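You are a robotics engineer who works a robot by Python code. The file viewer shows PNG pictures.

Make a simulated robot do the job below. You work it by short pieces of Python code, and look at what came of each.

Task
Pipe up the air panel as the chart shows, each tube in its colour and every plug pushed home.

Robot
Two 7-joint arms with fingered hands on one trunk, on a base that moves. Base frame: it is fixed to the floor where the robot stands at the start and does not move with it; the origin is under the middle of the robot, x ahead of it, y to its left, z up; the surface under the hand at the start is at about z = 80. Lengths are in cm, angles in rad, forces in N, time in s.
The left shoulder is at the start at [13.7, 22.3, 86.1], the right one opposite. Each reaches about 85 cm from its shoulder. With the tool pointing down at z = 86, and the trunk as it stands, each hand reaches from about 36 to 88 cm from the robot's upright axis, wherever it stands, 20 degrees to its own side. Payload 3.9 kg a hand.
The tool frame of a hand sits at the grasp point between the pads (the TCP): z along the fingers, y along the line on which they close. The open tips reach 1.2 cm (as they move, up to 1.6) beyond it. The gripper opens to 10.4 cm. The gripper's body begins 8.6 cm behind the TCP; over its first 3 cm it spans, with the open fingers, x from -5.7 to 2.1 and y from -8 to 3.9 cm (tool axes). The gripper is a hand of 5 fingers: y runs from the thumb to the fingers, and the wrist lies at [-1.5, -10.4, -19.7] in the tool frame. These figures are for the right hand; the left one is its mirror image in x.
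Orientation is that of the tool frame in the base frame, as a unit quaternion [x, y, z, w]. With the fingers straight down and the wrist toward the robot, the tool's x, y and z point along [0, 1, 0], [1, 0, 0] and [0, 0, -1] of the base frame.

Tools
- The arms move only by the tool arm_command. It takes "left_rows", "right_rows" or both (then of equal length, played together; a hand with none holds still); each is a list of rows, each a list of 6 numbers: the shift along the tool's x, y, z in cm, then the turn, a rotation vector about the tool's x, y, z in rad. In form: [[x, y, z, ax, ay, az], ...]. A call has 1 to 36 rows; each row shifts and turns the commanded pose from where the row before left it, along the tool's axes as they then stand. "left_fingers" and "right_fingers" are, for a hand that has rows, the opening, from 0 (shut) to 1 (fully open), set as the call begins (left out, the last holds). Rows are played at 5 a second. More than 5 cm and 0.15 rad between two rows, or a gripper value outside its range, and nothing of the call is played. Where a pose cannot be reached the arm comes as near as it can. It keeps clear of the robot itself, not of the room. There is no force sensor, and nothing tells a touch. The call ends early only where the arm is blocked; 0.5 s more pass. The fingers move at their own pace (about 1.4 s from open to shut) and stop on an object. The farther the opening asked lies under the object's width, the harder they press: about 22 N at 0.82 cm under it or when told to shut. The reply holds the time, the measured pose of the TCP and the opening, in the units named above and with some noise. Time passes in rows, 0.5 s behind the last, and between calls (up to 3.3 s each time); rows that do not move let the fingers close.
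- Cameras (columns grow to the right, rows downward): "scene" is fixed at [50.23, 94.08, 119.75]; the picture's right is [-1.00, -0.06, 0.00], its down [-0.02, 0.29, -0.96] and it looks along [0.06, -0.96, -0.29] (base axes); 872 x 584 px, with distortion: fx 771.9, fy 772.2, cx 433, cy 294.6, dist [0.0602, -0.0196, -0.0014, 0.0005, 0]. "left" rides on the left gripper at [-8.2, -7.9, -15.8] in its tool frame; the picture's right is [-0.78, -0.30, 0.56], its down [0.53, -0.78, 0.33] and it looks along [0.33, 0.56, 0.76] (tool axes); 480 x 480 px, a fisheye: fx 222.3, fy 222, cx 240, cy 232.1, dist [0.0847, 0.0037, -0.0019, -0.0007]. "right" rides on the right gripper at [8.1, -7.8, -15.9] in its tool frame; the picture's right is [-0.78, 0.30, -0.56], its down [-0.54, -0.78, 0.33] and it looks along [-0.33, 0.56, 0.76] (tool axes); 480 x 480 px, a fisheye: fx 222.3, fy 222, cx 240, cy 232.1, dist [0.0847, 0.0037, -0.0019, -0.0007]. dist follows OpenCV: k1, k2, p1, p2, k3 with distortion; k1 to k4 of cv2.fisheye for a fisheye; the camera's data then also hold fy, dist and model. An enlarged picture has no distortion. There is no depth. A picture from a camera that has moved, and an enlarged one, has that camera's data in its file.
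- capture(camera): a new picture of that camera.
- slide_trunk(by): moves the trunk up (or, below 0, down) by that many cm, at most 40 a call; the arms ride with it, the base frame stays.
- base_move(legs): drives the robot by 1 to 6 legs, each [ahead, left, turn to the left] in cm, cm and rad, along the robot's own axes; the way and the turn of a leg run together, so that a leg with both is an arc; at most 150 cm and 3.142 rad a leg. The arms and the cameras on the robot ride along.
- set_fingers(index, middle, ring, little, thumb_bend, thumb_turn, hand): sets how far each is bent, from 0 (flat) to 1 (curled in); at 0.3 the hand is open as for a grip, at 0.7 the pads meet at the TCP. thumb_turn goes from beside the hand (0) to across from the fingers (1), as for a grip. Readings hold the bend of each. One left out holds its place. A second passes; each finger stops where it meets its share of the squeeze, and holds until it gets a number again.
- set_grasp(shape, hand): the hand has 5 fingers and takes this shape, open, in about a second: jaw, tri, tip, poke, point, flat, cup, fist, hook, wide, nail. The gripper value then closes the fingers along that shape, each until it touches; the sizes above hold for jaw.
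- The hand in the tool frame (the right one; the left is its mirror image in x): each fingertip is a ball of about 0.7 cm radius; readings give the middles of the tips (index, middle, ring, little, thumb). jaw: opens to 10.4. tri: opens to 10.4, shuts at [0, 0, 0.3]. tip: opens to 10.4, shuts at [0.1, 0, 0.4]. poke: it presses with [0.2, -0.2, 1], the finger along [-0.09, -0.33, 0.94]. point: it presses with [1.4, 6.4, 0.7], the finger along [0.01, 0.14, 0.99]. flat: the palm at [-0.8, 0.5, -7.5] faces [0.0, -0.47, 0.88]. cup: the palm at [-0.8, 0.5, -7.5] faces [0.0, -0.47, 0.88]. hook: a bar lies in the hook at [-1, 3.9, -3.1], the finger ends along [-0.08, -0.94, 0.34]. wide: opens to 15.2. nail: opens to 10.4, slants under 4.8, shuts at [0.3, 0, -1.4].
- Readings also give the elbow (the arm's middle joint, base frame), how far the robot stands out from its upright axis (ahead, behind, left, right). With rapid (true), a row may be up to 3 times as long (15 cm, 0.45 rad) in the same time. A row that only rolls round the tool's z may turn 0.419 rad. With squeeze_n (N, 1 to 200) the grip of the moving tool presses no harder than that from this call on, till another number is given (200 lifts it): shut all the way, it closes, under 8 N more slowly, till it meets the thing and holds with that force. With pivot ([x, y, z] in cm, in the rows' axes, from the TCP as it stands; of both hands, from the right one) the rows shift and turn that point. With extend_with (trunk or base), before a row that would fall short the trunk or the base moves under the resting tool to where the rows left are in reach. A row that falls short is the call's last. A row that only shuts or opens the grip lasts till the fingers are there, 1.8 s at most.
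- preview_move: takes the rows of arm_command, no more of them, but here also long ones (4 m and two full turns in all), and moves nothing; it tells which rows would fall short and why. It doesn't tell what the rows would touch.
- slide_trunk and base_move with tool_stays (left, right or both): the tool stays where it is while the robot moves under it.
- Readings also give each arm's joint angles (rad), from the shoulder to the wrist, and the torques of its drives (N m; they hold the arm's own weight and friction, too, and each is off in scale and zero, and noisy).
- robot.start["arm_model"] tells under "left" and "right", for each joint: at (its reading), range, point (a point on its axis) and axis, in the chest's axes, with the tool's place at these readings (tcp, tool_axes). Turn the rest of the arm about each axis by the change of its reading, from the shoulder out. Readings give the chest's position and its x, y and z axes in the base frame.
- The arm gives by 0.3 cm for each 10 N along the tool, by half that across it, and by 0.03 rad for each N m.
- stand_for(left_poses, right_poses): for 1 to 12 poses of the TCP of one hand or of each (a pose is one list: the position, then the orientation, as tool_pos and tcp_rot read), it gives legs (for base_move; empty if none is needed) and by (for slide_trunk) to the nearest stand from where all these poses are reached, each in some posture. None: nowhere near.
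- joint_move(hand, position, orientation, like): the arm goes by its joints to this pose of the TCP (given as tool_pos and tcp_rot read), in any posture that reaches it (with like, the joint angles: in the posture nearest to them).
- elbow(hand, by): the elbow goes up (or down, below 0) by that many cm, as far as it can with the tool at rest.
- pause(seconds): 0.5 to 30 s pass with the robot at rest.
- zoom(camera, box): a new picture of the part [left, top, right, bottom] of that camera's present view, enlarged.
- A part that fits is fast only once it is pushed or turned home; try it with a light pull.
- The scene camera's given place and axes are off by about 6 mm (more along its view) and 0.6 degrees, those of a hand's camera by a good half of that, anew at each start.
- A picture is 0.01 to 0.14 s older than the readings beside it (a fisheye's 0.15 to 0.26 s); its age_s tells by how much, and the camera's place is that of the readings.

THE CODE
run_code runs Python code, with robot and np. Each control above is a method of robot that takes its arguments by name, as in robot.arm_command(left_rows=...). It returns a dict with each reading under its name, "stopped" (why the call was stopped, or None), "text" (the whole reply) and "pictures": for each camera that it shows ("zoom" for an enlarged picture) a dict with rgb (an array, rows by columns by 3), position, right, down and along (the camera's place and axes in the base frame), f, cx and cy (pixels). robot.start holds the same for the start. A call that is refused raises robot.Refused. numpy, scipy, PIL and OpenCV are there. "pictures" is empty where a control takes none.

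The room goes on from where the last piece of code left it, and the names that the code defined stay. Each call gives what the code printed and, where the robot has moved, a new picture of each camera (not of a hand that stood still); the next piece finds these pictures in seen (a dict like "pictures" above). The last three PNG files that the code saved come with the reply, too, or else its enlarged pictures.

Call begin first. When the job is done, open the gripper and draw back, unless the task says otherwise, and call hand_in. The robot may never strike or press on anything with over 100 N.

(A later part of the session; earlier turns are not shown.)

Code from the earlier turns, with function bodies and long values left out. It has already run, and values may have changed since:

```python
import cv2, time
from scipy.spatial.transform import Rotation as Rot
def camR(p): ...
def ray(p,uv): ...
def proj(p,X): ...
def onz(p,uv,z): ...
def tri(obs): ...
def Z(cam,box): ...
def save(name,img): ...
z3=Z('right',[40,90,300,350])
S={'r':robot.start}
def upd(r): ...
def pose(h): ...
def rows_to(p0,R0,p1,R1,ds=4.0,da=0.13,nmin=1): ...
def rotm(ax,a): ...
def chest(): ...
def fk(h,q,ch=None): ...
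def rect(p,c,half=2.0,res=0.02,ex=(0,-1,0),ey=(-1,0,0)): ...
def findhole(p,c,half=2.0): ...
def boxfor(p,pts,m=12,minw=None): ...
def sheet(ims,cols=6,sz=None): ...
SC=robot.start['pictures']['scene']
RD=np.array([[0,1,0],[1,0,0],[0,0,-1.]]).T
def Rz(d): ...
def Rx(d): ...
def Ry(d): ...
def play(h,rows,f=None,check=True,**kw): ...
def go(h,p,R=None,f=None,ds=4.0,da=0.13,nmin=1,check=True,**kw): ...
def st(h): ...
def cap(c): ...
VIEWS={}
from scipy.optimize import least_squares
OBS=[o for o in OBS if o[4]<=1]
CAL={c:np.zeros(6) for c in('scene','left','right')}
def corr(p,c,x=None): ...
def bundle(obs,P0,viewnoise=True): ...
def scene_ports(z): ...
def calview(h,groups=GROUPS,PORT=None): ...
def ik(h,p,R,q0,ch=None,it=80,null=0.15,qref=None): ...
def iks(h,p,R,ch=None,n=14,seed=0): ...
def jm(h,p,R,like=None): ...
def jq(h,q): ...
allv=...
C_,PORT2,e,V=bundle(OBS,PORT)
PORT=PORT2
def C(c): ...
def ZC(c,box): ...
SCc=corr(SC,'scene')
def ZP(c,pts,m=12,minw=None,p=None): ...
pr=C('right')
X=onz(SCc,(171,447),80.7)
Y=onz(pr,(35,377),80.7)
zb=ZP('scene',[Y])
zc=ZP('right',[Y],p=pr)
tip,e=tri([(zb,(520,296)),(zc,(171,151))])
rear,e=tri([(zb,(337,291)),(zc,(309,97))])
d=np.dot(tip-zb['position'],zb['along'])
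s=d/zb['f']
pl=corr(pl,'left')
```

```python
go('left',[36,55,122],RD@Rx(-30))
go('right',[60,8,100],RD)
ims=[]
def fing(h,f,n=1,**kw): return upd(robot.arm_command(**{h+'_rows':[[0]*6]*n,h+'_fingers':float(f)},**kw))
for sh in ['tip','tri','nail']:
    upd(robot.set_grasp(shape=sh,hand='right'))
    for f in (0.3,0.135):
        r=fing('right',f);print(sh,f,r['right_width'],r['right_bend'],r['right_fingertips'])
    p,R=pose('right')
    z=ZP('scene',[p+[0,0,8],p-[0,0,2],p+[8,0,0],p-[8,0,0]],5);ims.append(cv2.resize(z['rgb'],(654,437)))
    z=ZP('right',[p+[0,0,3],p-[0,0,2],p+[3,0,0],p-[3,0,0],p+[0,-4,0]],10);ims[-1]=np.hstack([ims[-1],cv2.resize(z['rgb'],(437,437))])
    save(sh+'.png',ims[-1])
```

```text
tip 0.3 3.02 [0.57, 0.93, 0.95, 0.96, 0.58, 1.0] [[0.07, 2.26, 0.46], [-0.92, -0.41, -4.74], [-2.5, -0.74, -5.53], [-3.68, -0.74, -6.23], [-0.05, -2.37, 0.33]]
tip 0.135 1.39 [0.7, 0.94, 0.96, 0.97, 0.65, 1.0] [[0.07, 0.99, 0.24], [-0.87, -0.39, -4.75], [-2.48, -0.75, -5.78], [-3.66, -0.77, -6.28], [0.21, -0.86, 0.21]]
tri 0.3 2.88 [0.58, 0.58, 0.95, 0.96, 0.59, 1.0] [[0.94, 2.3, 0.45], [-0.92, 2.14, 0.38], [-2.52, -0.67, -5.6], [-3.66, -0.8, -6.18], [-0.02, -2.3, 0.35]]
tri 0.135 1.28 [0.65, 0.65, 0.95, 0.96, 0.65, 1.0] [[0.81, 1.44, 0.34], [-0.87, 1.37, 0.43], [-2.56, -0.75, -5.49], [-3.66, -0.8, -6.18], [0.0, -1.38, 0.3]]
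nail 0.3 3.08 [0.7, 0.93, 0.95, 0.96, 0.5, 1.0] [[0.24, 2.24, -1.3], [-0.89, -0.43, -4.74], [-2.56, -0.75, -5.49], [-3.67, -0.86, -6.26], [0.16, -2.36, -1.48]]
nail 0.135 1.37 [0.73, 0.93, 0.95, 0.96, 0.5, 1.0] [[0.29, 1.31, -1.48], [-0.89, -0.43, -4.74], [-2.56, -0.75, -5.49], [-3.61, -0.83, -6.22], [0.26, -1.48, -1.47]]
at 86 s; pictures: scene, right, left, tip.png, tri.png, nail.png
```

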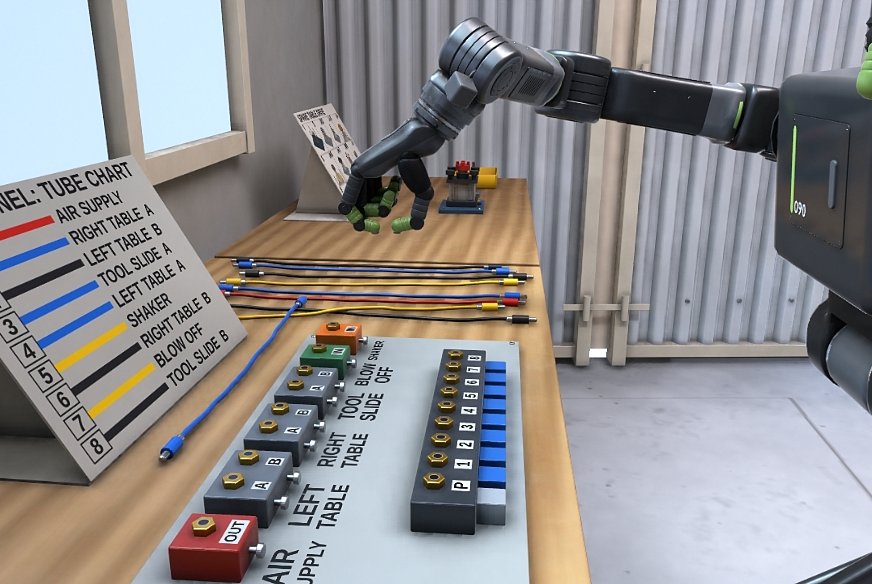

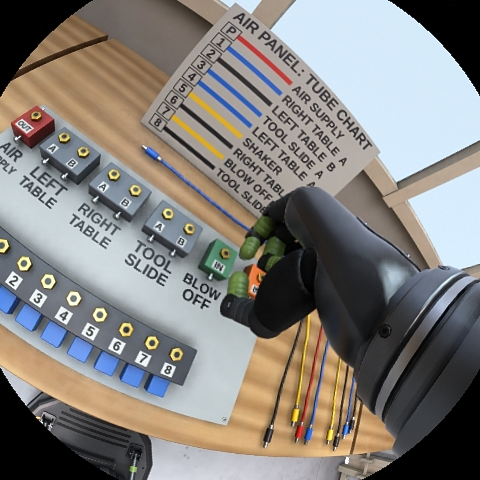

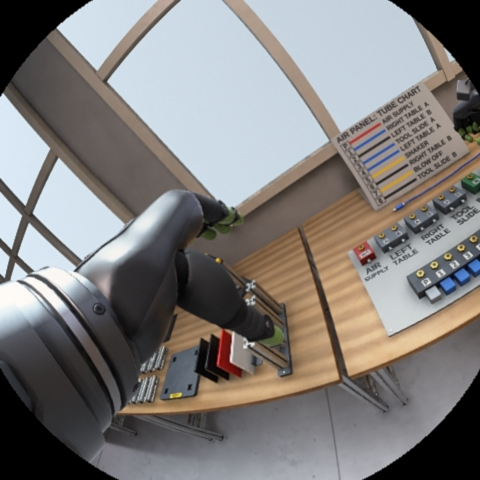

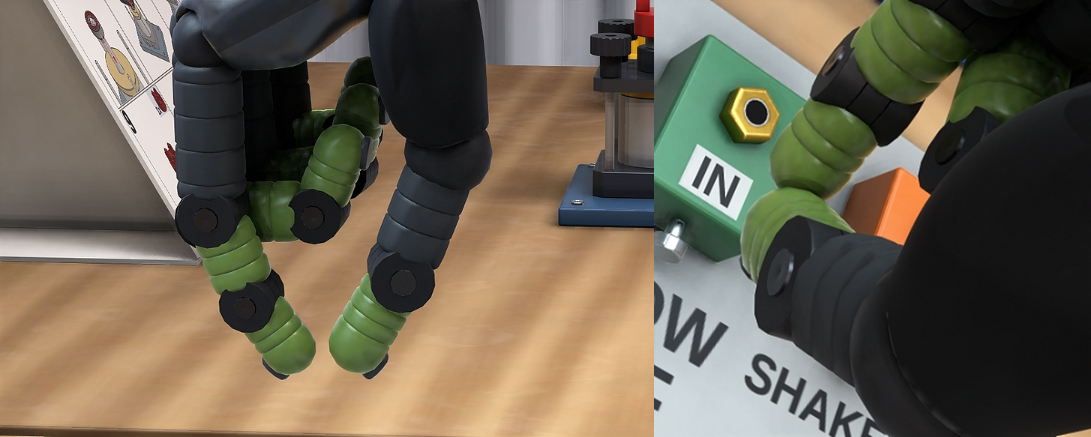

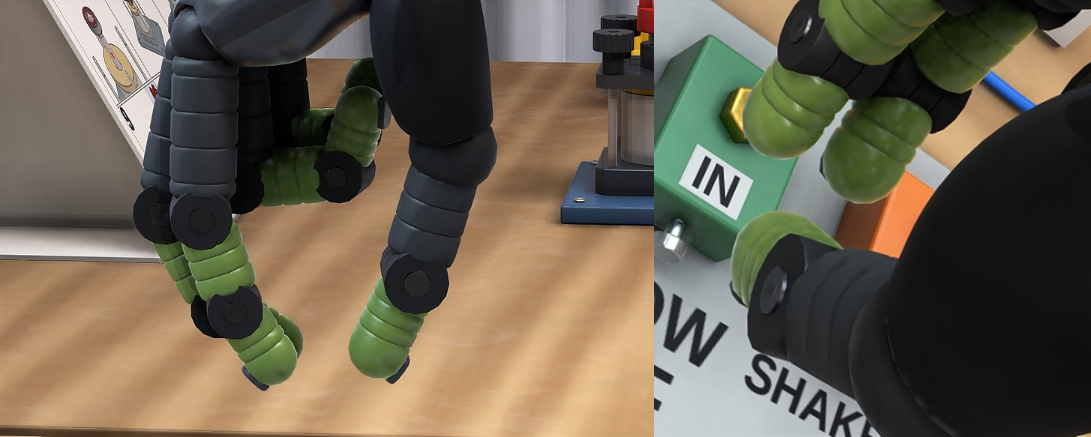

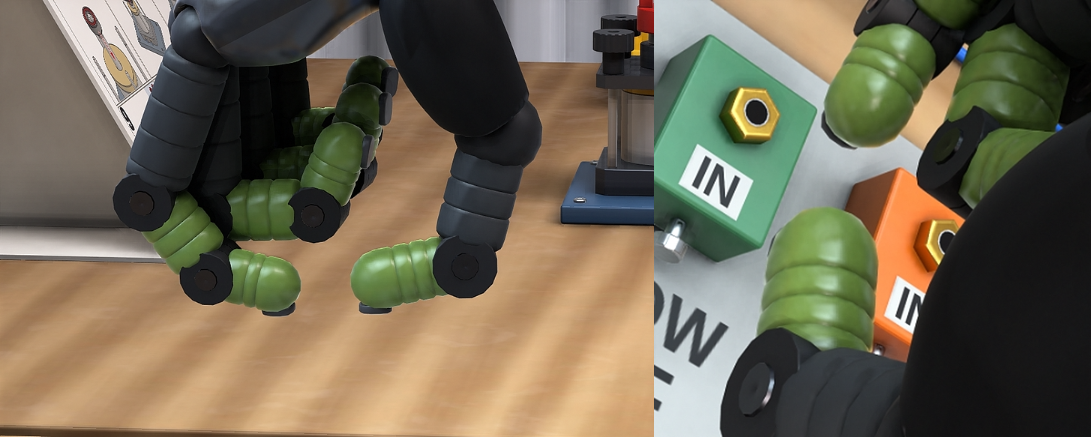

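```python
PHI=45
def unit(v): v=np.array(v,float);return v/np.linalg.norm(v)
def hd(deg): return np.array([np.cos(np.radians(deg)),np.sin(np.radians(deg)),0])
DOWN=np.array([0,0,-1.])
def Rgrasp(h,a,d,phi=None):
    # a: pin direction, d: unit vector across the plug from the hand's side; tube leaves on the index side
    ph=np.radians(PHI if phi is None else phi);a=unit(a);d=unit(d-a*np.dot(a,d))
    z=a*np.cos(ph)+d*np.sin(ph);x=d*np.cos(ph)-a*np.sin(ph)
    if h=='left':x=-x
    return np.array([x,np.cross(z,x),z]).T
def sweep(h,p,Rf,angs,q0,ch=None):
    out=[]
    for sgn in (1,-1):
        q=np.array(q0)
        for an in angs[sgn]:
            q,err,mg,P=ik(h,np.array(p,float),Rf(an),q,ch,it=50)
            out.append((an,err,mg,P[3][2]))
    return ' '.join(f"{a}:{'X' if e>0.3 else round(m,1)}" for a,e,m,z in sorted(out))
qR=[1.6,0.6,-1.2,1.5,1.0,-1.0,0.6]
for h in('right','left'):
  sg=1 if h=='right' else -1
  for p in ([43.6,-29,80.6],[60,-20,80.6],[75,-25,80.6],[60,0,81],[80,23,80.6]):
    print(h,'pick',p,sweep(h,p,lambda an:Rgrasp(h,hd(an),DOWN),{1:range(-45*sg,-45*sg+181,22),-1:range(-45*sg-22,-45*sg-181,-22)},qR))
  for k in('P','8','AS','RB','SH'):
    print(h,'ins',k,sweep(h,PORT[k]+[0,0,1.5],lambda an:Rgrasp(h,DOWN,hd(an)),{1:range(90*sg,90*sg+140,22),-1:range(90*sg-22,90*sg-140,-22)},qR))
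```

```text
right pick [43.6, -29, 80.6] -221:X -199:X -177:0.0 -155:0.1 -133:0.1 -111:0.1 -89:0.1 -67:0.2 -45:0.2 -23:0.2 -1:0.4 21:0.6 43:0.6 65:0.2 87:X 109:X 131:X
right pick [60, -20, 80.6] -221:X -199:X -177:X -155:X -133:0.2 -111:0.2 -89:0.3 -67:0.6 -45:0.7 -23:0.7 -1:0.9 21:0.9 43:0.5 65:X 87:X 109:X 131:X
right pick [75, -25, 80.6] -221:X -199:X -177:X -155:X -133:X -111:X -89:0.1 -67:0.7 -45:0.9 -23:0.9 -1:0.5 21:X 43:X 65:X 87:X 109:X 131:X
right pick [60, 0, 81] -221:X -199:X -177:X -155:X -133:X -111:X -89:0.2 -67:0.4 -45:0.6 -23:0.8 -1:0.9 21:0.9 43:0.7 65:0.3 87:X 109:X 131:X
right pick [80, 23, 80.6] -221:X -199:X -177:X -155:X -133:X -111:X -89:X -67:X -45:X -23:X -1:X 21:X 43:X 65:X 87:X 109:X 131:X
right ins P -42:X -20:X 2:X 24:X 46:X 68:X 90:0.0 112:0.0 134:X 156:X 178:X 200:X 222:X
right ins 8 -42:X -20:X 2:X 24:0.1 46:0.4 68:0.6 90:0.7 112:0.9 134:0.8 156:0.5 178:X 200:X 222:X
right ins AS -42:X -20:X 2:X 24:X 46:X 68:X 90:X 112:X 134:X 156:X 178:X 200:X 222:X
right ins RB -42:X -20:X 2:X 24:X 46:X 68:0.1 90:X 112:X 134:X 156:X 178:X 200:X 222:X
right ins SH -42:X -20:X 2:0.2 24:0.4 46:0.6 68:0.8 90:0.8 112:0.3 134:X 156:X 178:X 200:X 222:X
left pick [43.6, -29, 80.6] -131:X -109:X -87:X -65:0.2 -43:0.3 -21:0.2 1:0.1 23:X 45:X 67:X 89:X 111:X 133:X 155:X 177:X 199:X 221:X
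left pick [60, -20, 80.6] -131:X -109:X -87:X -65:X -43:0.2 -21:0.3 1:0.3 23:0.1 45:X 67:X 89:X 111:X 133:X 155:X 177:X 199:X 221:X
left pick [75, -25, 80.6] -131:X -109:X -87:X -65:X -43:X -21:X 1:X 23:X 45:X 67:X 89:X 111:X 133:X 155:X 177:X 199:X 221:X
left pick [60, 0, 81] -131:X -109:X -87:X -65:0.3 -43:0.7 -21:0.9 1:0.9 23:0.8 45:0.6 67:0.4 89:0.2 111:X 133:X 155:X 177:X 199:X 221:X
left pick [80, 23, 80.6] -131:X -109:X -87:X -65:X -43:X -21:X 1:X 23:0.4 45:0.5 67:X 89:X 111:X 133:X 155:X 177:X 199:X 221:X
left ins P -222:X -200:X -178:X -156:X -134:0.3 -112:0.7 -90:0.8 -68:0.7 -46:0.5 -24:0.4 -2:0.4 20:0.3 42:0.1
left ins 8 -222:X -200:X -178:X -156:0.5 -134:0.8 -112:0.9 -90:0.6 -68:0.4 -46:0.4 -24:0.2 -2:0.1 20:X 42:X
left ins AS -222:X -200:X -178:X -156:X -134:X -112:X -90:X -68:0.6 -46:1.1 -24:1.0 -2:0.7 20:0.6 42:X
left ins RB -222:X -200:X -178:X -156:X -134:X -112:X -90:0.8 -68:1.1 -46:1.0 -24:0.7 -2:0.4 20:0.2 42:X
left ins SH -222:X -200:X -178:X -156:X -134:X -112:X -90:0.6 -68:0.6 -46:0.4 -24:0.2 -2:X 20:X 42:X
at 86 s; pictures: none, as the robot has not moved
```

```python
upd(robot.set_grasp(shape='tip',hand='right'));upd(robot.set_grasp(shape='tip',hand='left'))
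fing('right',0.3);fing('left',0.3)
go('right',[52,-25,110],RD@Rx(-15))
R=Rz(-75)@RD@Rx(-20)
try:
    go('left',[24,45,100],R)
except RuntimeError as e: print(e)
st('left');print(S['r']['stands out'])
```

```text
left [24.17 45.18 99.78] z [ 0.091 -0.33  -0.94 ] y [ 0.24  -0.909  0.342] w 2.91 q [1.897, 1.976, -1.567, 1.763, 2.519, -1.662, -1.36]
[55.8, 40.5, 67.2, 56.9]
at 98 s; pictures: scene, right, left
```

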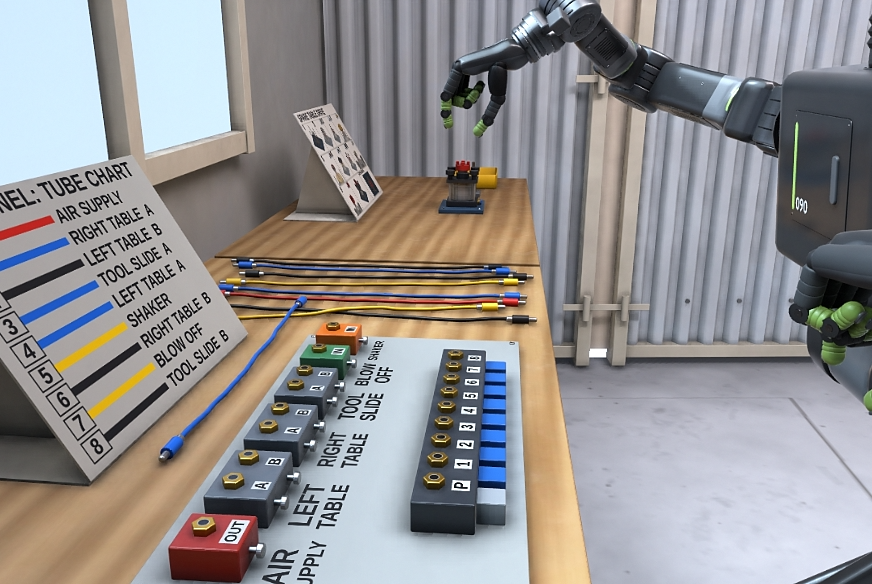

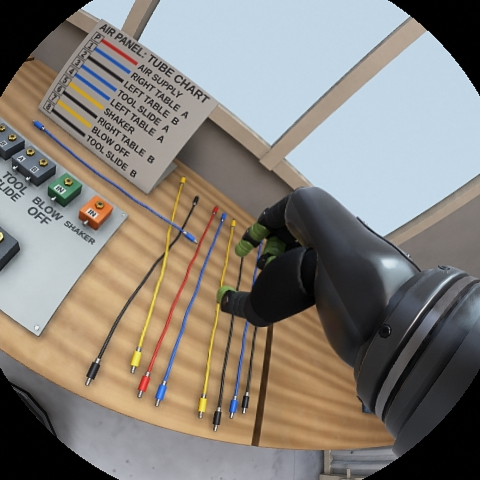

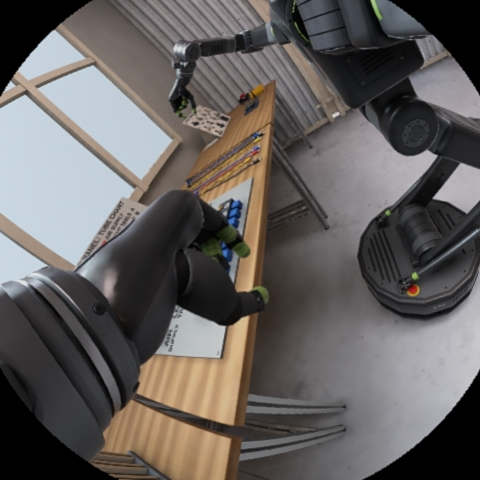

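```python
for yy in(0,10,15):
    for uv in[(777,240),(803,340)]:
        d=ray(SCc,uv);print(yy,uv,SCc['position']+d*(yy-SCc['position'][1])/d[1])
go('left',[40,36,112],Rz(-30)@RD@Rx(-20));st('left')
go('right',[45,-28,112],RD@Rx(-15))
r=upd(robot.base_move(legs=[[16,-8,0]]));print(r['text'])
```

```text
0 (777, 240) [13.023  0.    98.531]
0 (803, 340) [ 8.162  0.    85.632]
10 (777, 240) [ 16.861  10.    100.82 ]
10 (803, 340) [12.51  10.    89.274]
15 (777, 240) [ 18.78   15.    101.965]
15 (803, 340) [14.684 15.    91.094]
left [ 40.21  36.18 111.62] z [ 0.298 -0.175 -0.938] y [ 0.816 -0.463  0.346] w 2.91 q [1.855, 1.674, -1.173, 2.049, 1.918, -1.096, -0.07]
t: 103.6
left_tool_pos: [56.14, 27.98, 111.58]
left_tcp_rot: [0.852, 0.495, 0.084, 0.148]
left_width: 2.91
left_shape: tip
left_bend: [0.57, 0.93, 0.95, 0.96, 0.58, 1.0]
left_fingertips: [[0.03, 2.25, 0.39], [0.92, -0.44, -4.72], [2.53, -0.65, -5.56], [3.63, -0.72, -6.18], [0.03, -2.31, 0.3]]
left_joint angles: [1.857, 1.669, -1.178, 2.049, 1.913, -1.101, -0.068]
left_joint torques: [4.99, -3.37, 7.34, -2.75, 0.08, 0.94, -0.03]
left_elbow: [18.24, 46.86, 111.61]
right_tool_pos: [61.33, -35.98, 111.94]
right_tcp_rot: [0.703, 0.699, 0.094, 0.091]
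right_width: 3.24
right_shape: tip
right_bend: [0.57, 0.93, 0.95, 0.96, 0.57, 1.0]
right_fingertips: [[0.04, 2.28, 0.31], [-0.89, -0.43, -4.74], [-2.56, -0.75, -5.49], [-3.63, -0.8, -6.24], [-0.02, -2.47, 0.35]]
right_joint angles: [2.032, 1.239, -1.316, 2.196, 1.274, -1.463, 0.956]
right_joint torques: [12.72, -3.0, 7.48, -2.04, -0.77, 0.83, 0.04]
right_elbow: [31.1, -60.8, 115.78]
trunk travel left (down, up): [-22.8, 16.4]
robot x, y, heading: [15.86, -7.82, 0.001]
stands out: [49.3, 40.4, 61.5, 59.6]
chest position: [15.71, -8.07, 111.22]
chest axes: [[0.9952, -0.0001, -0.0977], [0.0001, 1.0, 0.0], [0.0977, 0.0, 0.9952]]
at 104 s; pictures: scene, right, left
```

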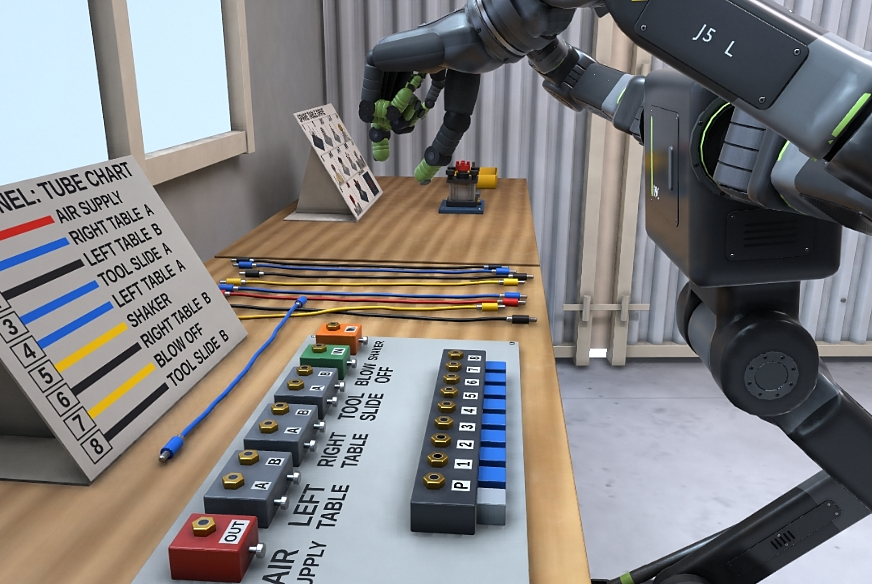

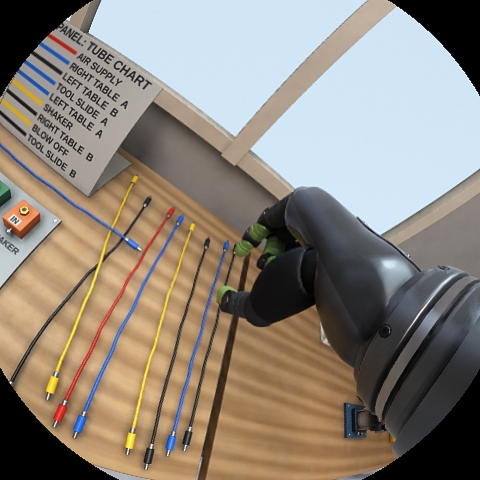

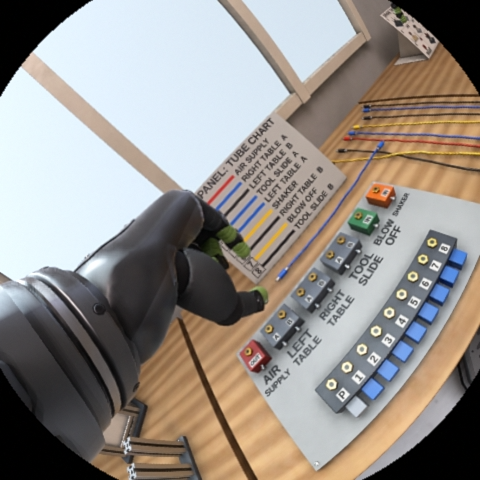

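```python
def portcheck(h,keys,p=None,show=False):
    p=p or (SCc if h=='scene' else C(h));z=ZP(h,[PORT[k] for k in keys],18,p=p);out={}
    for k in keys:
        X,s,rad,e,v=findhole(z,PORT[k],1.6)
        if s>0.25 and 0.36<rad<0.46 and e<0.015: out[k]=X-PORT[k]
    if show: print(h,{k:v[:2].round(2).tolist() for k,v in out.items()})
    return out
portcheck('left',['P','1','2','3','4'],show=True);portcheck('left',['RA','RB','TA','TB'],show=True)
PHI=45
R=Rgrasp('right',hd(-3),DOWN)
q,err,mg,P=ik('right',np.array([94.3,-30.5,80.8]),R,S['r']['right_joint angles']);print(q,err,mg,P[3],P[5])
go('right',[90,-30.5,90],R);st('right')
pr=C('right');z=ZP('right',[[94.3,-30.5,80.6],[90,-30.5,90]],25,p=pr)
save('a.png',z['rgb'])
```

```text
left {}
left {'RA': [0.17, -0.18], 'RB': [0.17, -0.18], 'TA': [0.16, -0.17], 'TB': [0.16, -0.16]}
[ 1.279  0.272 -0.729  0.386  1.628 -0.871 -2.176] 1.859573900607006 0.35089971782203744 [ 49.483 -37.82  100.214] [ 79.407 -39.444  95.697]
right [ 89.86 -30.43  89.99] z [ 0.705 -0.039 -0.708] y [ 0.05   0.999 -0.005] w 3.24 q [1.443, 0.607, -1.307, 0.932, 1.922, -0.744, -1.752]
at 107 s; pictures: scene, right, a.png
```

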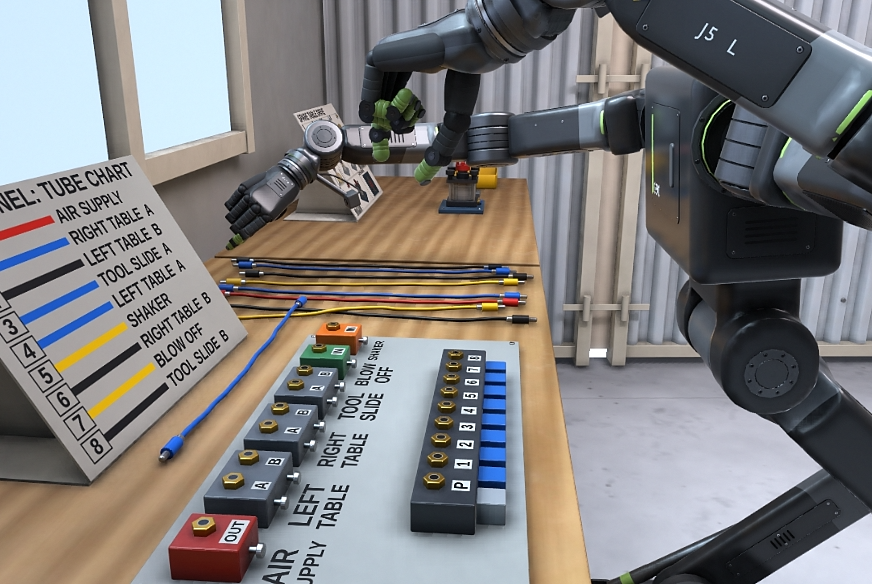

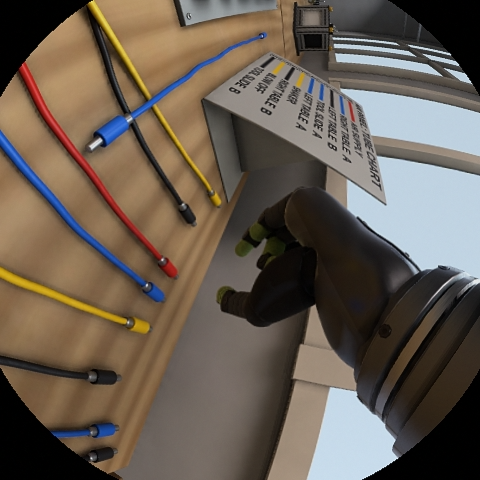

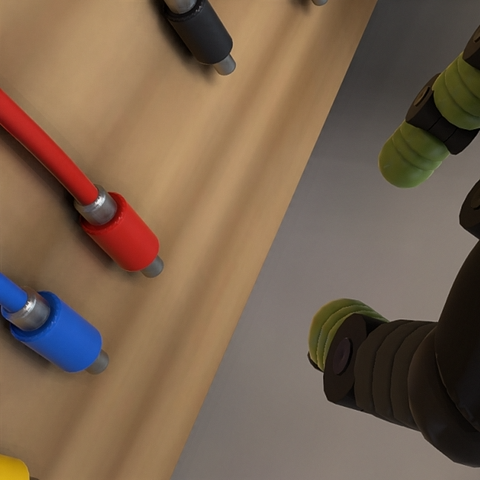

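```python
CYL=[(-2.2,-1.3,0.46),(-1.3,1.3,0.70),(1.3,2.48,0.35)]
def basis(a):
    u=np.cross(a,[0,0,1.]) if abs(a[2])<0.9 else np.cross(a,[1.,0,0]);u=unit(u);return u,np.cross(a,u)
def plug_edges(c,a,o,occ=(),smax=9):
    u,v=basis(a);w=o-c;w=w-a*np.dot(w,a);dist=np.linalg.norm(w);w/=dist;n=np.cross(a,w)
    L=[];T=[]
    for s0,s1,r in CYL:
        k=r/dist
        for sg in(1,-1):
            for s in np.arange(s0+0.12,s1-0.05,0.12):
                L.append(a*s+r*(w*k+sg*n*np.sqrt(1-k*k)));T.append(a)
    for s,r,N in[(-1.3,0.69,36),(1.3,0.69,36),(-2.2,0.44,18),(2.6,0.26,14)]:
        for t in np.linspace(0,2*np.pi,N,endpoint=False):
            e=u*np.cos(t)+v*np.sin(t);L.append(a*s+r*e);T.append(np.cross(a,e))
    L=np.array(L);T=np.array(T);D=o-c-L;D/=np.linalg.norm(D,axis=1)[:,None]
    ts=np.r_[np.arange(0.1,7,0.1)];Q=L[:,None]+D[:,None]*ts[None,:,None];s=Q@a;rr=np.linalg.norm(Q-s[...,None]*a,axis=2)
    hid=(L@a)>smax
    for s0,s1,r in CYL+[(-4,-2.2,0.28)]: hid|=((s>s0+0.02)&(s<s1-0.02)&(rr<r-0.04)).any(1)
    for cc,r in occ:
        g=cc-c-L;t=(g*D).sum(1);hid|=(t>-0.3)&(np.linalg.norm(g-D*t[:,None],axis=1)<r)
    return L[~hid],T[~hid]
def finger_occ(h,ps=None):
    p,R=ps or pose(h);ft=np.array(S['r'][h+'_fingertips']);out=[]
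    for i,dv in((0,[0,0.55,-0.83]),(4,[0,-0.45,-0.89])):
        for t,r in((0,0.8),(0.5,0.85),(1,0.9),(1.5,0.95),(2.1,1.1),(3,1.1),(4,1.1)): out.append((p+R@(ft[i]+np.array(dv)*t),r))
    return out
def fitplug(pics,c,a,occ=(),zfix=None,sched=(0.3,0.2,0.12,0.08,0.05,0.04),prior=(1.0,0.5),smax=9):
    c=np.array(c,float);a=unit(a);c0=c.copy();a0=a.copy()
    labs=[cv2.GaussianBlur(np.sqrt(p['rgb'].astype(np.float32)+4)*16,(0,0),1.0) for p in pics]
    for Lc in sched:
        M=[]
        for p,im in zip(pics,labs):
            L,T=plug_edges(c,a,p['position'],occ,smax)
            if len(L)<3: M.append(None);continue
            uv=proj(p,c+L);tt=proj(p,c+L+0.01*T)-uv;tn=np.linalg.norm(tt,axis=1);tt/=tn[:,None];nn=np.c_[-tt[:,1],tt[:,0]]
            w=unit(c-p['position']);b1,b2=basis(w);J=np.array([proj(p,c+0.1*b)-proj(p,c) for b in(b1,b2)]).T*10
            scl=np.linalg.norm(nn@J,axis=1);ds=np.linspace(-Lc,Lc,41);g=0
            for k in(-2,0,2):
                def smp(off):
                    xy=uv[:,None]+nn[:,None]*(ds[None,:,None]*scl[:,None,None]+off)+tt[:,None]*k
                    return cv2.remap(im,xy[...,0].astype(np.float32),xy[...,1].astype(np.float32),cv2.INTER_LINEAR,borderMode=cv2.BORDER_REPLICATE)
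                g=g+smp(1.)-smp(-1.)
            g=np.linalg.norm(g,axis=2)/3;j=(g*np.exp(-0.5*(ds/Lc)**2*1.5)).argmax(1);gm=g[np.arange(len(j)),j]
            H,W=im.shape[:2];ins=(uv[:,0]>3)&(uv[:,0]<W-3)&(uv[:,1]>3)&(uv[:,1]<H-3)
            wt=np.clip((gm-3)/15,0,1)*(j>0)*(j<40)*ins
            M.append((L,uv+nn*(ds[j]*scl)[:,None],nn,scl,wt))
        u,v=basis(a)
        def res(x,raw=False):
            dR=Rot.from_rotvec(u*x[3]+v*x[4]).as_matrix();out=[]
            for p,m in zip(pics,M):
                if m is None: continue
                L,tg,nn,scl,wt=m;e=((proj(p,c+x[:3]+L@dR.T)-tg)*nn).sum(1)/scl
                out.append((e,wt) if raw else e*wt/(Lc*0.25))
            if raw: return out
            out+=[(c+x[:3]-c0)/prior[0],(dR@a-a0)/prior[1]]
            if zfix is not None: out+=[np.linspace(1,1,50)*(c[2]+x[2]-zfix)/0.01,np.linspace(1,1,50)*(dR@a)[2]/0.01]
            return np.concatenate(out)
        x=least_squares(res,np.zeros(5),loss='cauchy',max_nfev=15).x
        qual=[(int((w>0.3).sum()),round(float(np.mean(abs(e[w>0.3])<0.02)),2) if (w>0.3).any() else 0) for e,w in res(x,True)]
        c=c+x[:3];a=Rot.from_rotvec(u*x[3]+v*x[4]).apply(a)
    return c,a,qual
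def overlay(p,c,a,occ=(),sz=400,half=3.3,marks=()):
    w=unit(c-p['position']);ex=unit(np.cross(w,[0,0,1.])) if abs(w[2])<0.97 else unit(np.cross(w,[1.,0,0]));ey=np.cross(w,ex)
    vp=dict(position=p['position'],right=ex,down=ey,along=w,f=sz/2/half*np.linalg.norm(c-p['position']),cx=(sz-1)/2,cy=(sz-1)/2)
    g=(np.arange(sz)-(sz-1)/2)*2*half/sz;U,V=np.meshgrid(g,g);X=c+U[...,None]*ex+V[...,None]*ey
    uv=proj(p,X.reshape(-1,3)).reshape(sz,sz,2).astype(np.float32);im=cv2.remap(p['rgb'],uv[...,0],uv[...,1],cv2.INTER_LINEAR)
    im=(255*(im/255.)**0.75).astype(np.uint8)
    if a is not None:
        L,T=plug_edges(c,a,p['position'],occ)
        if len(L)>1:
            for x,y in proj(vp,c+L): cv2.circle(im,(int(round(x*8)),int(round(y*8))),8,(0,255,255),-1,cv2.LINE_AA,3)
    for m in marks:
        x,y=proj(vp,m);cv2.drawMarker(im,(int(round(x)),int(round(y))),(255,0,255),cv2.MARKER_CROSS,9,1)
    vp['rgb']=im;return vp
def ZPl(cam,c,p=None,r=3.2):
    pts=[np.array(c)+r*np.array(d) for d in[(1,0,0),(-1,0,0),(0,1,0),(0,-1,0),(0,0,1),(0,0,-1)]]
    return ZP(cam,pts,3,p=p)
ZT=80.55
t_=onz(z,(155,268),ZT);r_=onz(z,(93,201),ZT);print(t_,r_,np.linalg.norm(t_-r_))
a=unit(t_-r_);c=r_+2.2*a
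zz=ZPl('right',c,pr);zs=ZPl('scene',c)
t0=time.time();c1,a1,ql=fitplug([zz],c,a);print(c1,a1,ql,time.time()-t0)
c2,a2,ql=fitplug([zz],c,a,zfix=ZT);print(c2,a2,ql)
save('a.png',np.hstack([overlay(zz,c1,a1)['rgb'],overlay(zs,c1,a1)['rgb']]))
```

```text
[ 97.06  -30.599  80.55 ] [ 92.538 -30.479  80.55 ] 4.523918895826507
[ 94.251 -30.597  80.634] [ 0.999 -0.041  0.022] [(132, 0.91)] 0.24277329444885254
[ 94.389 -30.558  80.55 ] [ 1.    -0.03   0.002] [(131, 0.85)]
at 107 s; pictures: a.png
```

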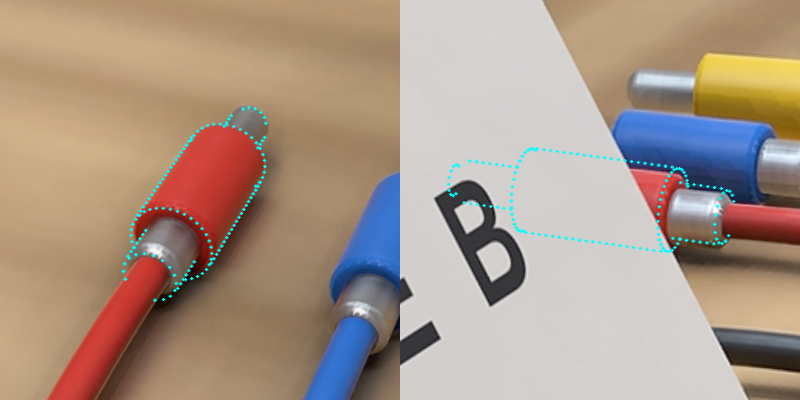

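```python
upd(robot.base_move(legs=[[4.5,0,0]]));print(S['r']['robot x, y, heading'])
def gofine(h,p,R=None,tol=0.04,n=3,**kw):
    if R is None:R=pose(h)[1]
    go(h,p,R,**kw)
    for i in range(n):
        p0,R0=pose(h)
        if np.linalg.norm(p0-p)<tol and Rot.from_matrix(R0.T@R).magnitude()<0.01: break
        go(h,p,R,check=False,nmin=2)
    return pose(h)[0]-p
BALL=np.array([0.0,0,0.33])
def tcp_for(h,c,a,d,s=-0.3,back=0.0,phi=None):
    R=Rgrasp(h,a,d,phi);return np.array(c)+unit(a)*s-unit(d)*back-R@BALL,R
a=unit([a1[0],a1[1],0]);c=c1.copy()
p,R=tcp_for('right',c,a,DOWN,back=2.5)
print(gofine('right',p,R,f=0.21));st('right');print(S['r']['right_fingertips'])
zz=ZPl('right',c);occ=finger_occ('right')
c1,a1,ql=fitplug([zz],c,a,occ);print(c1,a1,ql)
c2,a2,ql=fitplug([zz],c,a,occ,zfix=80.6);print(c2,a2,ql)
save('a.png',overlay(zz,c1,a1,occ)['rgb'])
```

```text
[20.44, -8.33, 0.003]
[-0.128 -0.164 -0.118]
right [ 93.59 -30.74  83.25] z [ 0.707 -0.03  -0.706] y [0.043 0.999 0.001] w 2.39 q [1.299, 0.585, -1.232, 0.892, 1.936, -0.688, -1.888]
[[-0.01, 1.75, 0.45], [-0.78, -0.44, -4.69], [-2.56, -0.75, -5.49], [-3.63, -0.8, -6.24], [0.01, -1.86, 0.27]]
[ 94.351 -30.622  80.57 ] [ 0.999 -0.048  0.015] [(120, 0.9)]
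[ 94.275 -30.649  80.6  ] [ 0.999 -0.039  0.002] [(119, 0.86)]
at 112 s; pictures: scene, right, left, a.png
```

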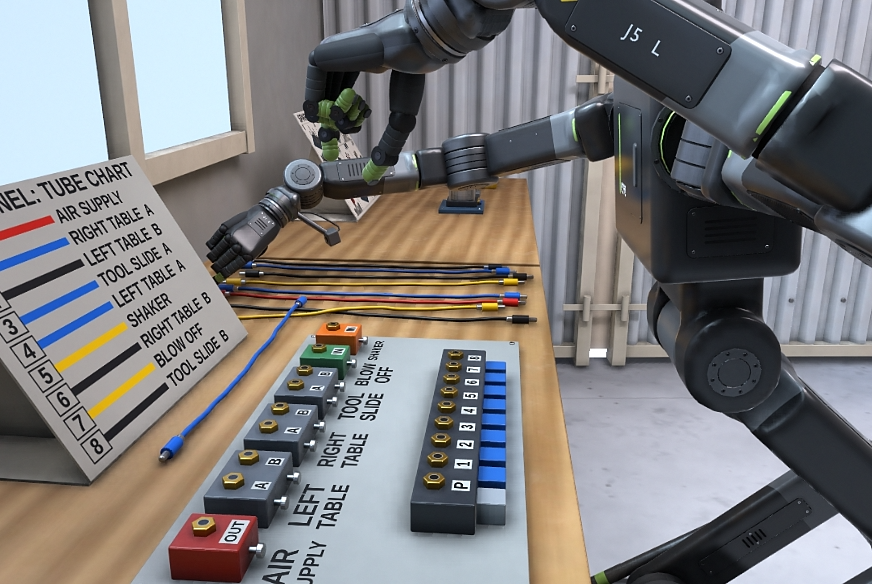

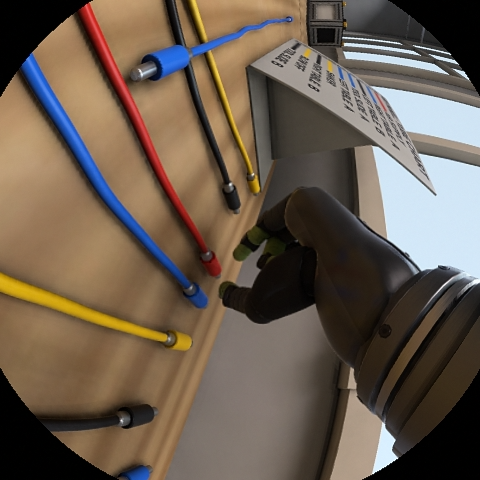

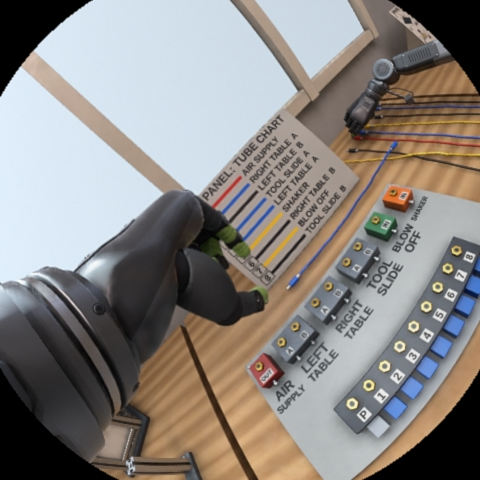

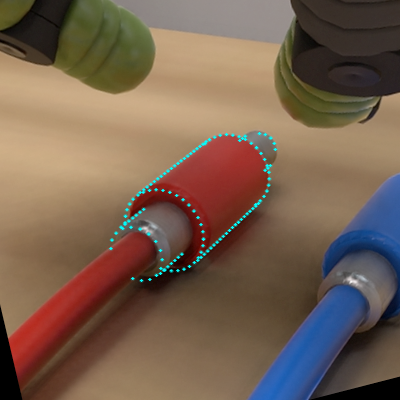

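```python
def mv(h,d,n=1,**kw):
    p,R=pose(h);row=[float(v) for v in R.T@np.array(d,float)/n]+[0,0,0]
    return upd(robot.arm_command(**{h+'_rows':[row]*n},**kw))
p0=pose('right')[0];cum=np.zeros(3)
for i in range(3):
    upd(robot.pause(seconds=0.5));print('pause',pose('right')[0]-p0)
for d in [[0,0,0],[0,0,0.1],[0,0,0.1],[0,0,0.1],[0,0.1,0],[0,0.1,0],[0,0.1,0],[0,-0.1,0],[0,-0.1,0],[0,-0.1,0],[0.1,0,0],[0.1,0,0],[-0.1,0,0],[-0.1,0,0]]:
    mv('right',d);cum+=d;a_=pose('right')[0]-p0;upd(robot.pause(seconds=1.0));print(cum,a_,pose('right')[0]-p0,S['r']['chest position'])
```

```text
pause [ 0.   -0.01  0.  ]
pause [ 0.   -0.01  0.  ]
pause [-0.01  0.   -0.01]
[0. 0. 0.] [-0.01  0.   -0.01] [-0.01  0.    0.  ] [20.29, -7.99, 111.56]
[0.  0.  0.1] [0.21 0.07 0.14] [0.22 0.06 0.16] [20.29, -7.99, 111.56]
[0.  0.  0.2] [0.12 0.07 0.31] [0.12 0.06 0.32] [20.29, -7.99, 111.56]
[0.  0.  0.3] [0.12 0.06 0.32] [0.2  0.02 0.25] [20.29, -7.99, 111.56]
[0.  0.1 0.3] [0.2  0.07 0.48] [0.2  0.03 0.47] [20.29, -7.99, 111.56]
[0.  0.2 0.3] [0.2  0.05 0.47] [0.19 0.11 0.45] [20.29, -7.99, 111.56]
[0.  0.3 0.3] [0.13 0.32 0.47] [0.13 0.26 0.38] [20.29, -7.99, 111.56]
[0.  0.2 0.3] [0.13 0.24 0.38] [0.2  0.22 0.43] [20.29, -7.99, 111.56]
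[0.  0.1 0.3] [ 0.17 -0.01  0.5 ] [ 0.17 -0.01  0.53] [20.29, -7.99, 111.56]
[0.  0.  0.3] [ 0.1  -0.12  0.33] [ 0.11 -0.09  0.33] [20.29, -7.99, 111.56]
[0.1 0.  0.3] [0.22 0.03 0.33] [0.22 0.03 0.36] [20.29, -7.99, 111.56]
[0.2 0.  0.3] [0.32 0.09 0.36] [0.3  0.04 0.35] [20.3, -7.99, 111.53]
[0.1 0.  0.3] [0.22 0.19 0.51] [0.23 0.16 0.5 ] [20.3, -7.99, 111.53]
[0.  0.  0.3] [0.18 0.1  0.36] [0.19 0.1  0.35] [20.3, -7.99, 111.53]
at 135 s; pictures: scene, right
```

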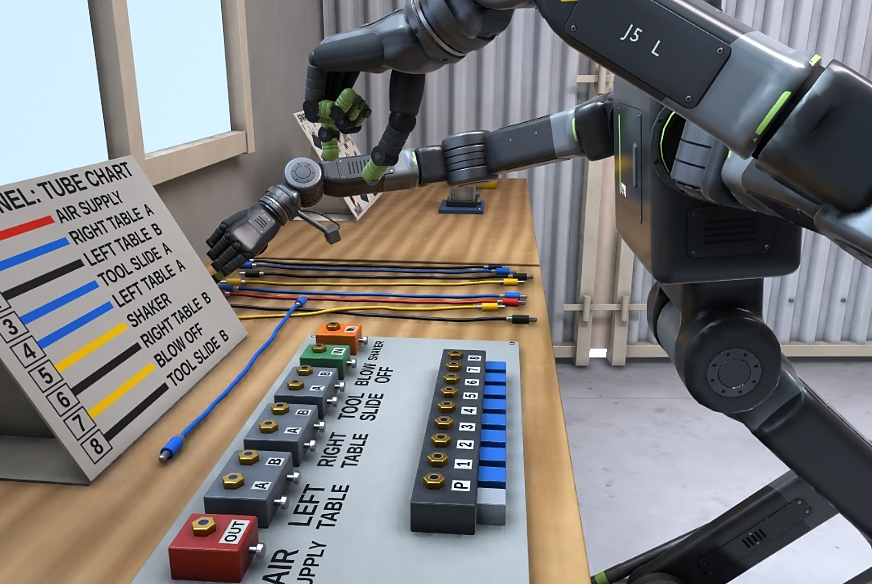

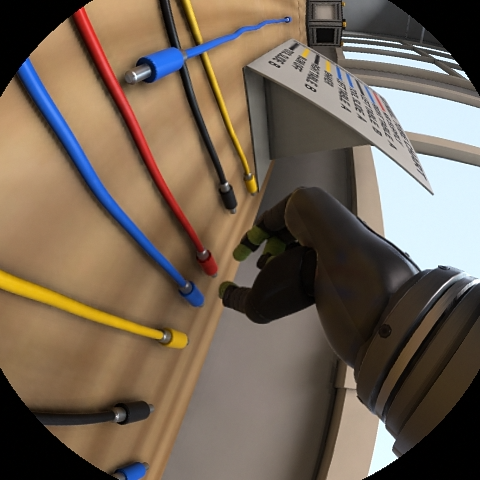

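```python
CMD={}
def sync(h=None):
    for hh in([h] if h else['left','right']):
        p,R=pose(hh);CMD[hh]=dict(p=p,R=R,P=0.1**2,Q=0.004**2)
def filt(h):
    c=CMD[h];p,R=pose(h);K=c['P']/(c['P']+0.08**2)
    if np.linalg.norm(p-c['p'])>0.5: print('note:',h,'is off its aim by',p-c['p'])
    c['p']=c['p']+K*(p-c['p']);c['P']*=1-K
    K=c['Q']/(c['Q']+0.004**2);c['R']=c['R']@Rot.from_rotvec(K*Rot.from_matrix(c['R'].T@R).as_rotvec()).as_matrix();c['Q']*=1-K
def path_rows(h,wps,ds,da,nmin):
    p0,R0=CMD[h]['p'],CMD[h]['R'];rows=[];dist=0
    for p,R in wps:
        R=R0 if R is None else R;p=np.array(p,float)
        rows+=rows_to(p0,R0,p,R,ds,da,nmin);dist+=np.linalg.norm(p-p0);p0,R0=p,R
    return rows,p0,R0,dist
def gos(wp,f=None,ds=3.0,da=0.11,nmin=1,check=True,free=True,hold=0,**kw):
    # wp: {hand:[(p,R),...]}
    pr={h:path_rows(h,w,ds,da,nmin) for h,w in wp.items()}
    n=max(len(v[0]) for v in pr.values())+hold
    rows={h:v[0]+[[0.]*6]*(n-len(v[0])) for h,v in pr.items()}
    for i in range(0,n,36):
        a={h+'_rows':rows[h][i:i+36] for h in rows}
        if check:
            t=robot.preview_move(**a)['text']
            if not t.startswith('every row is in reach'):
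                if i>0: sync()
                raise RuntimeError('preview: '+t.split('\n')[0])
        for h in(f or{}): a[h+'_fingers']=float(f[h])
        r=upd(robot.arm_command(**a,**kw))
        if r.get('stopped'):
            for h in wp: sync(h)
            raise RuntimeError('stopped: '+str(r['stopped']))
    for h,v in pr.items():
        c=CMD[h];c['p'],c['R']=v[1],v[2];c['P']+=(0.003*v[3])**2+0.005**2;c['Q']+=0.0005**2
        if free: filt(h)
    return r
def go(h,p,R=None,f=None,**kw): return gos({h:[(p,R)]},None if f is None else{h:f},**kw)
def rel(h,d,**kw): return go(h,CMD[h]['p']+np.array(d,float),**kw)
def base(dx,dy,dth=0,**kw):
    r=upd(robot.base_move(legs=[[float(dx),float(dy),float(dth)]],**kw));upd(robot.pause(seconds=0.5));sync();print('base',S['r']['robot x, y, heading'])
sync();CMD['right']['p']=p0+[0.18,0.04,0.42];CMD['right']['P']=0.04**2
c=np.array([94.33,-30.63,80.58]);a=unit([1,-0.045,0])
p,R=tcp_for('right',c,a,DOWN,back=1.2);go('right',p,R,ds=0.7,hold=2);print(pose('right')[0]-p)
p,R=tcp_for('right',c,a,DOWN,back=0.2);go('right',p,R,ds=0.3,hold=2,free=False);print(pose('right')[0]-p)
z1=ZPl('right',c)
r=fing('right',0,2,squeeze_n=6);print(r['right_width'],r['right_fingertips'],pose('right')[0]-p)
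z2=ZPl('right',c)
r=fing('right',0,3,squeeze_n=200);print(r['right_width'],r['right_fingertips'],pose('right')[0]-p)
z3=ZPl('right',c)
save('a.png',np.hstack([overlay(z,c,None,sz=330)['rgb'] for z in(z1,z2,z3)]))
```

```text
[-0.057  0.036  0.027]
[-0.097  0.146 -0.043]
0.65 [[0.18, 1.11, 0.52], [-0.99, -0.39, -4.75], [-2.44, -0.65, -5.64], [-3.68, -0.81, -6.33], [0.0, -1.32, 0.32]] [-0.187  0.066  0.197]
0.39 [[0.18, 1.11, 0.52], [-0.77, -0.31, -5.68], [-2.47, -0.59, -6.39], [-3.74, -0.58, -6.94], [0.01, -1.14, 0.32]] [-0.187  0.076  0.207]
at 139 s; pictures: scene, right, a.png
```

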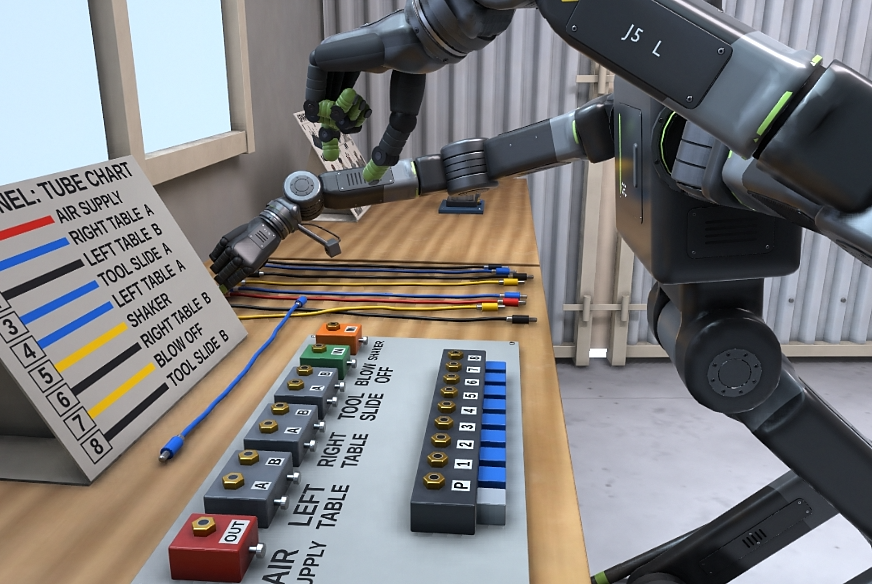

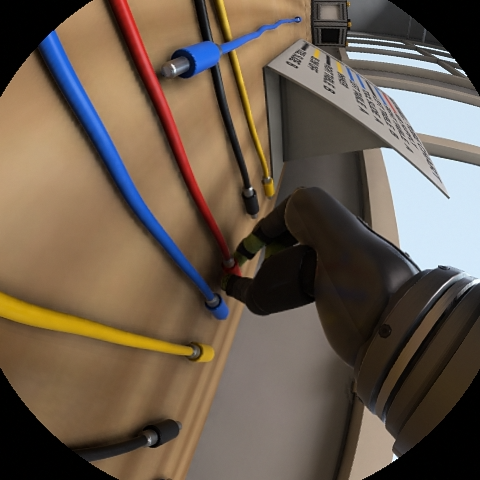

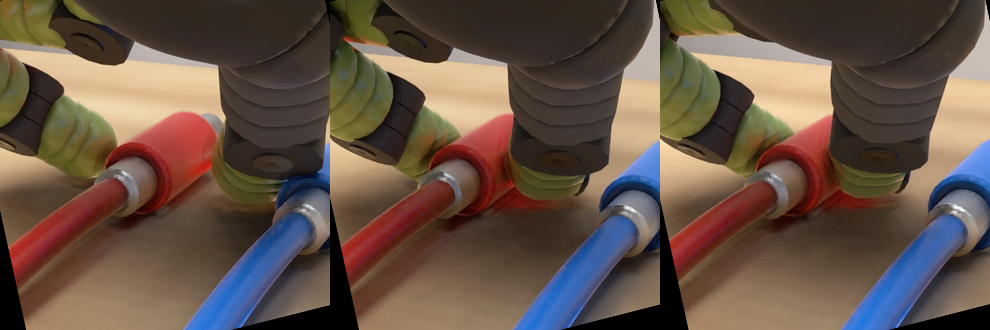

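```python
def inhand(h,c,a,ps=None):
    p,R=ps or pose(h);return R.T@(c-p),R.T@a
def tohand(h,ct,at,ps=None):
    p,R=ps or pose(h);return p+R@ct,R@at
occ=finger_occ('right');c1,a1,ql=fitplug([z3],c,a,occ);print(c1,a1,ql);ct,at=inhand('right',c1,a1);print(ct,at)
rel('right',[0,0,4],ds=0.8,hold=2);print(S['r']['right_width'],S['r']['right_fingertips'])
c,a=tohand('right',ct,at);zz=ZPl('right',c);zs=ZPl('scene',c);occ=finger_occ('right')
c1,a1,ql=fitplug([zz],c,a,occ);print(c1,a1,ql,inhand('right',c1,a1))
save('a.png',np.hstack([overlay(z,c1,a1,occ)['rgb'] for z in(zz,zs)]))
```

```text
[ 94.113 -30.5    80.664] [ 0.999 -0.013 -0.03 ] [(90, 0.96)]
[0.036 0.05  0.748] [-0.688  0.031  0.725]
0.44 [[0.09, 1.0, 0.55], [-0.83, -0.22, -5.9], [-2.48, -0.41, -6.57], [-3.75, -0.48, -7.16], [0.04, -1.28, 0.33]]
[ 94.151 -30.67   84.438] [ 1.    -0.01  -0.015] [(90, 0.97)] (array([ 0.107, -0.03 ,  0.739]), array([-0.701,  0.034,  0.712]))
at 141 s; pictures: scene, right, a.png
```

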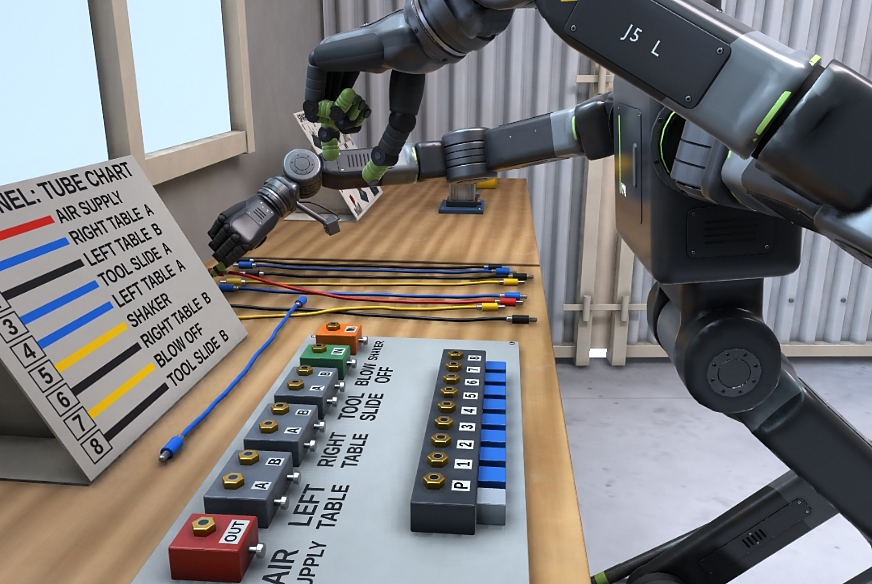

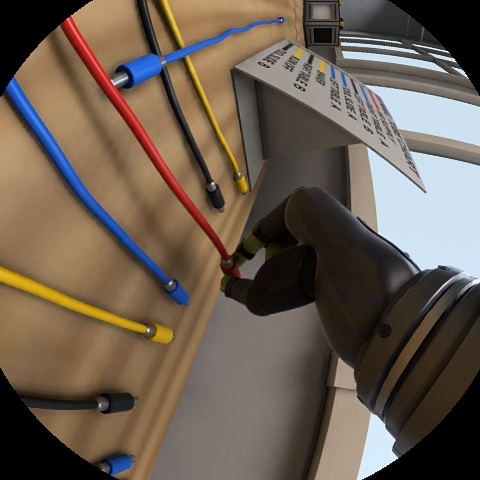

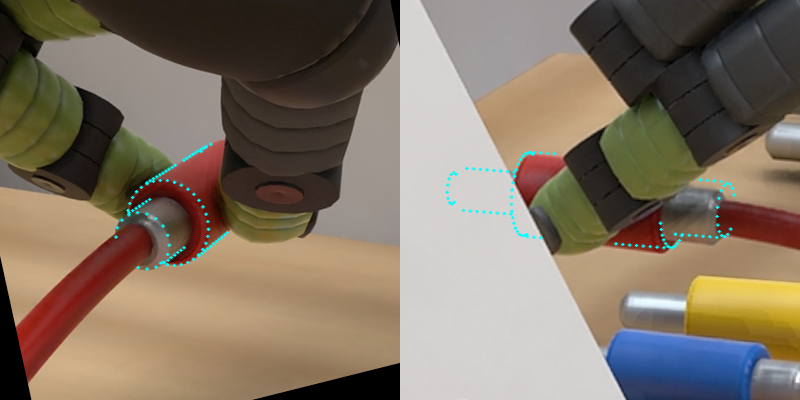

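```python
HELD={'right':inhand('right',c1,a1)}
def RP(h,yaw,el):  # pin direction: heading yaw, elevation el; hand above/behind
    a=hd(yaw)*np.cos(np.radians(el))+np.array([0,0,np.sin(np.radians(el))]);d=hd(yaw)*np.sin(np.radians(el))-np.array([0,0,np.cos(np.radians(el))])
    return Rgrasp(h,a,d)
go('left',[52,40,118],Rz(-30)@RD@Rx(-30))
gos({'right':[([91,-30.5,93],RP('right',0,10)),([84,-30,107],RP('right',0,35)),([74,-30,119],RP('right',5,55))]},ds=2.5,hold=3);st('right')
```

```text
right [ 73.98 -29.9  118.77] z [0.981 0.085 0.176] y [-0.086  0.996 -0.001] w 0.44 q [1.408, 1.337, -1.08, 2.143, 1.073, -0.113, -1.112]
at 149 s; pictures: scene, right, left
```

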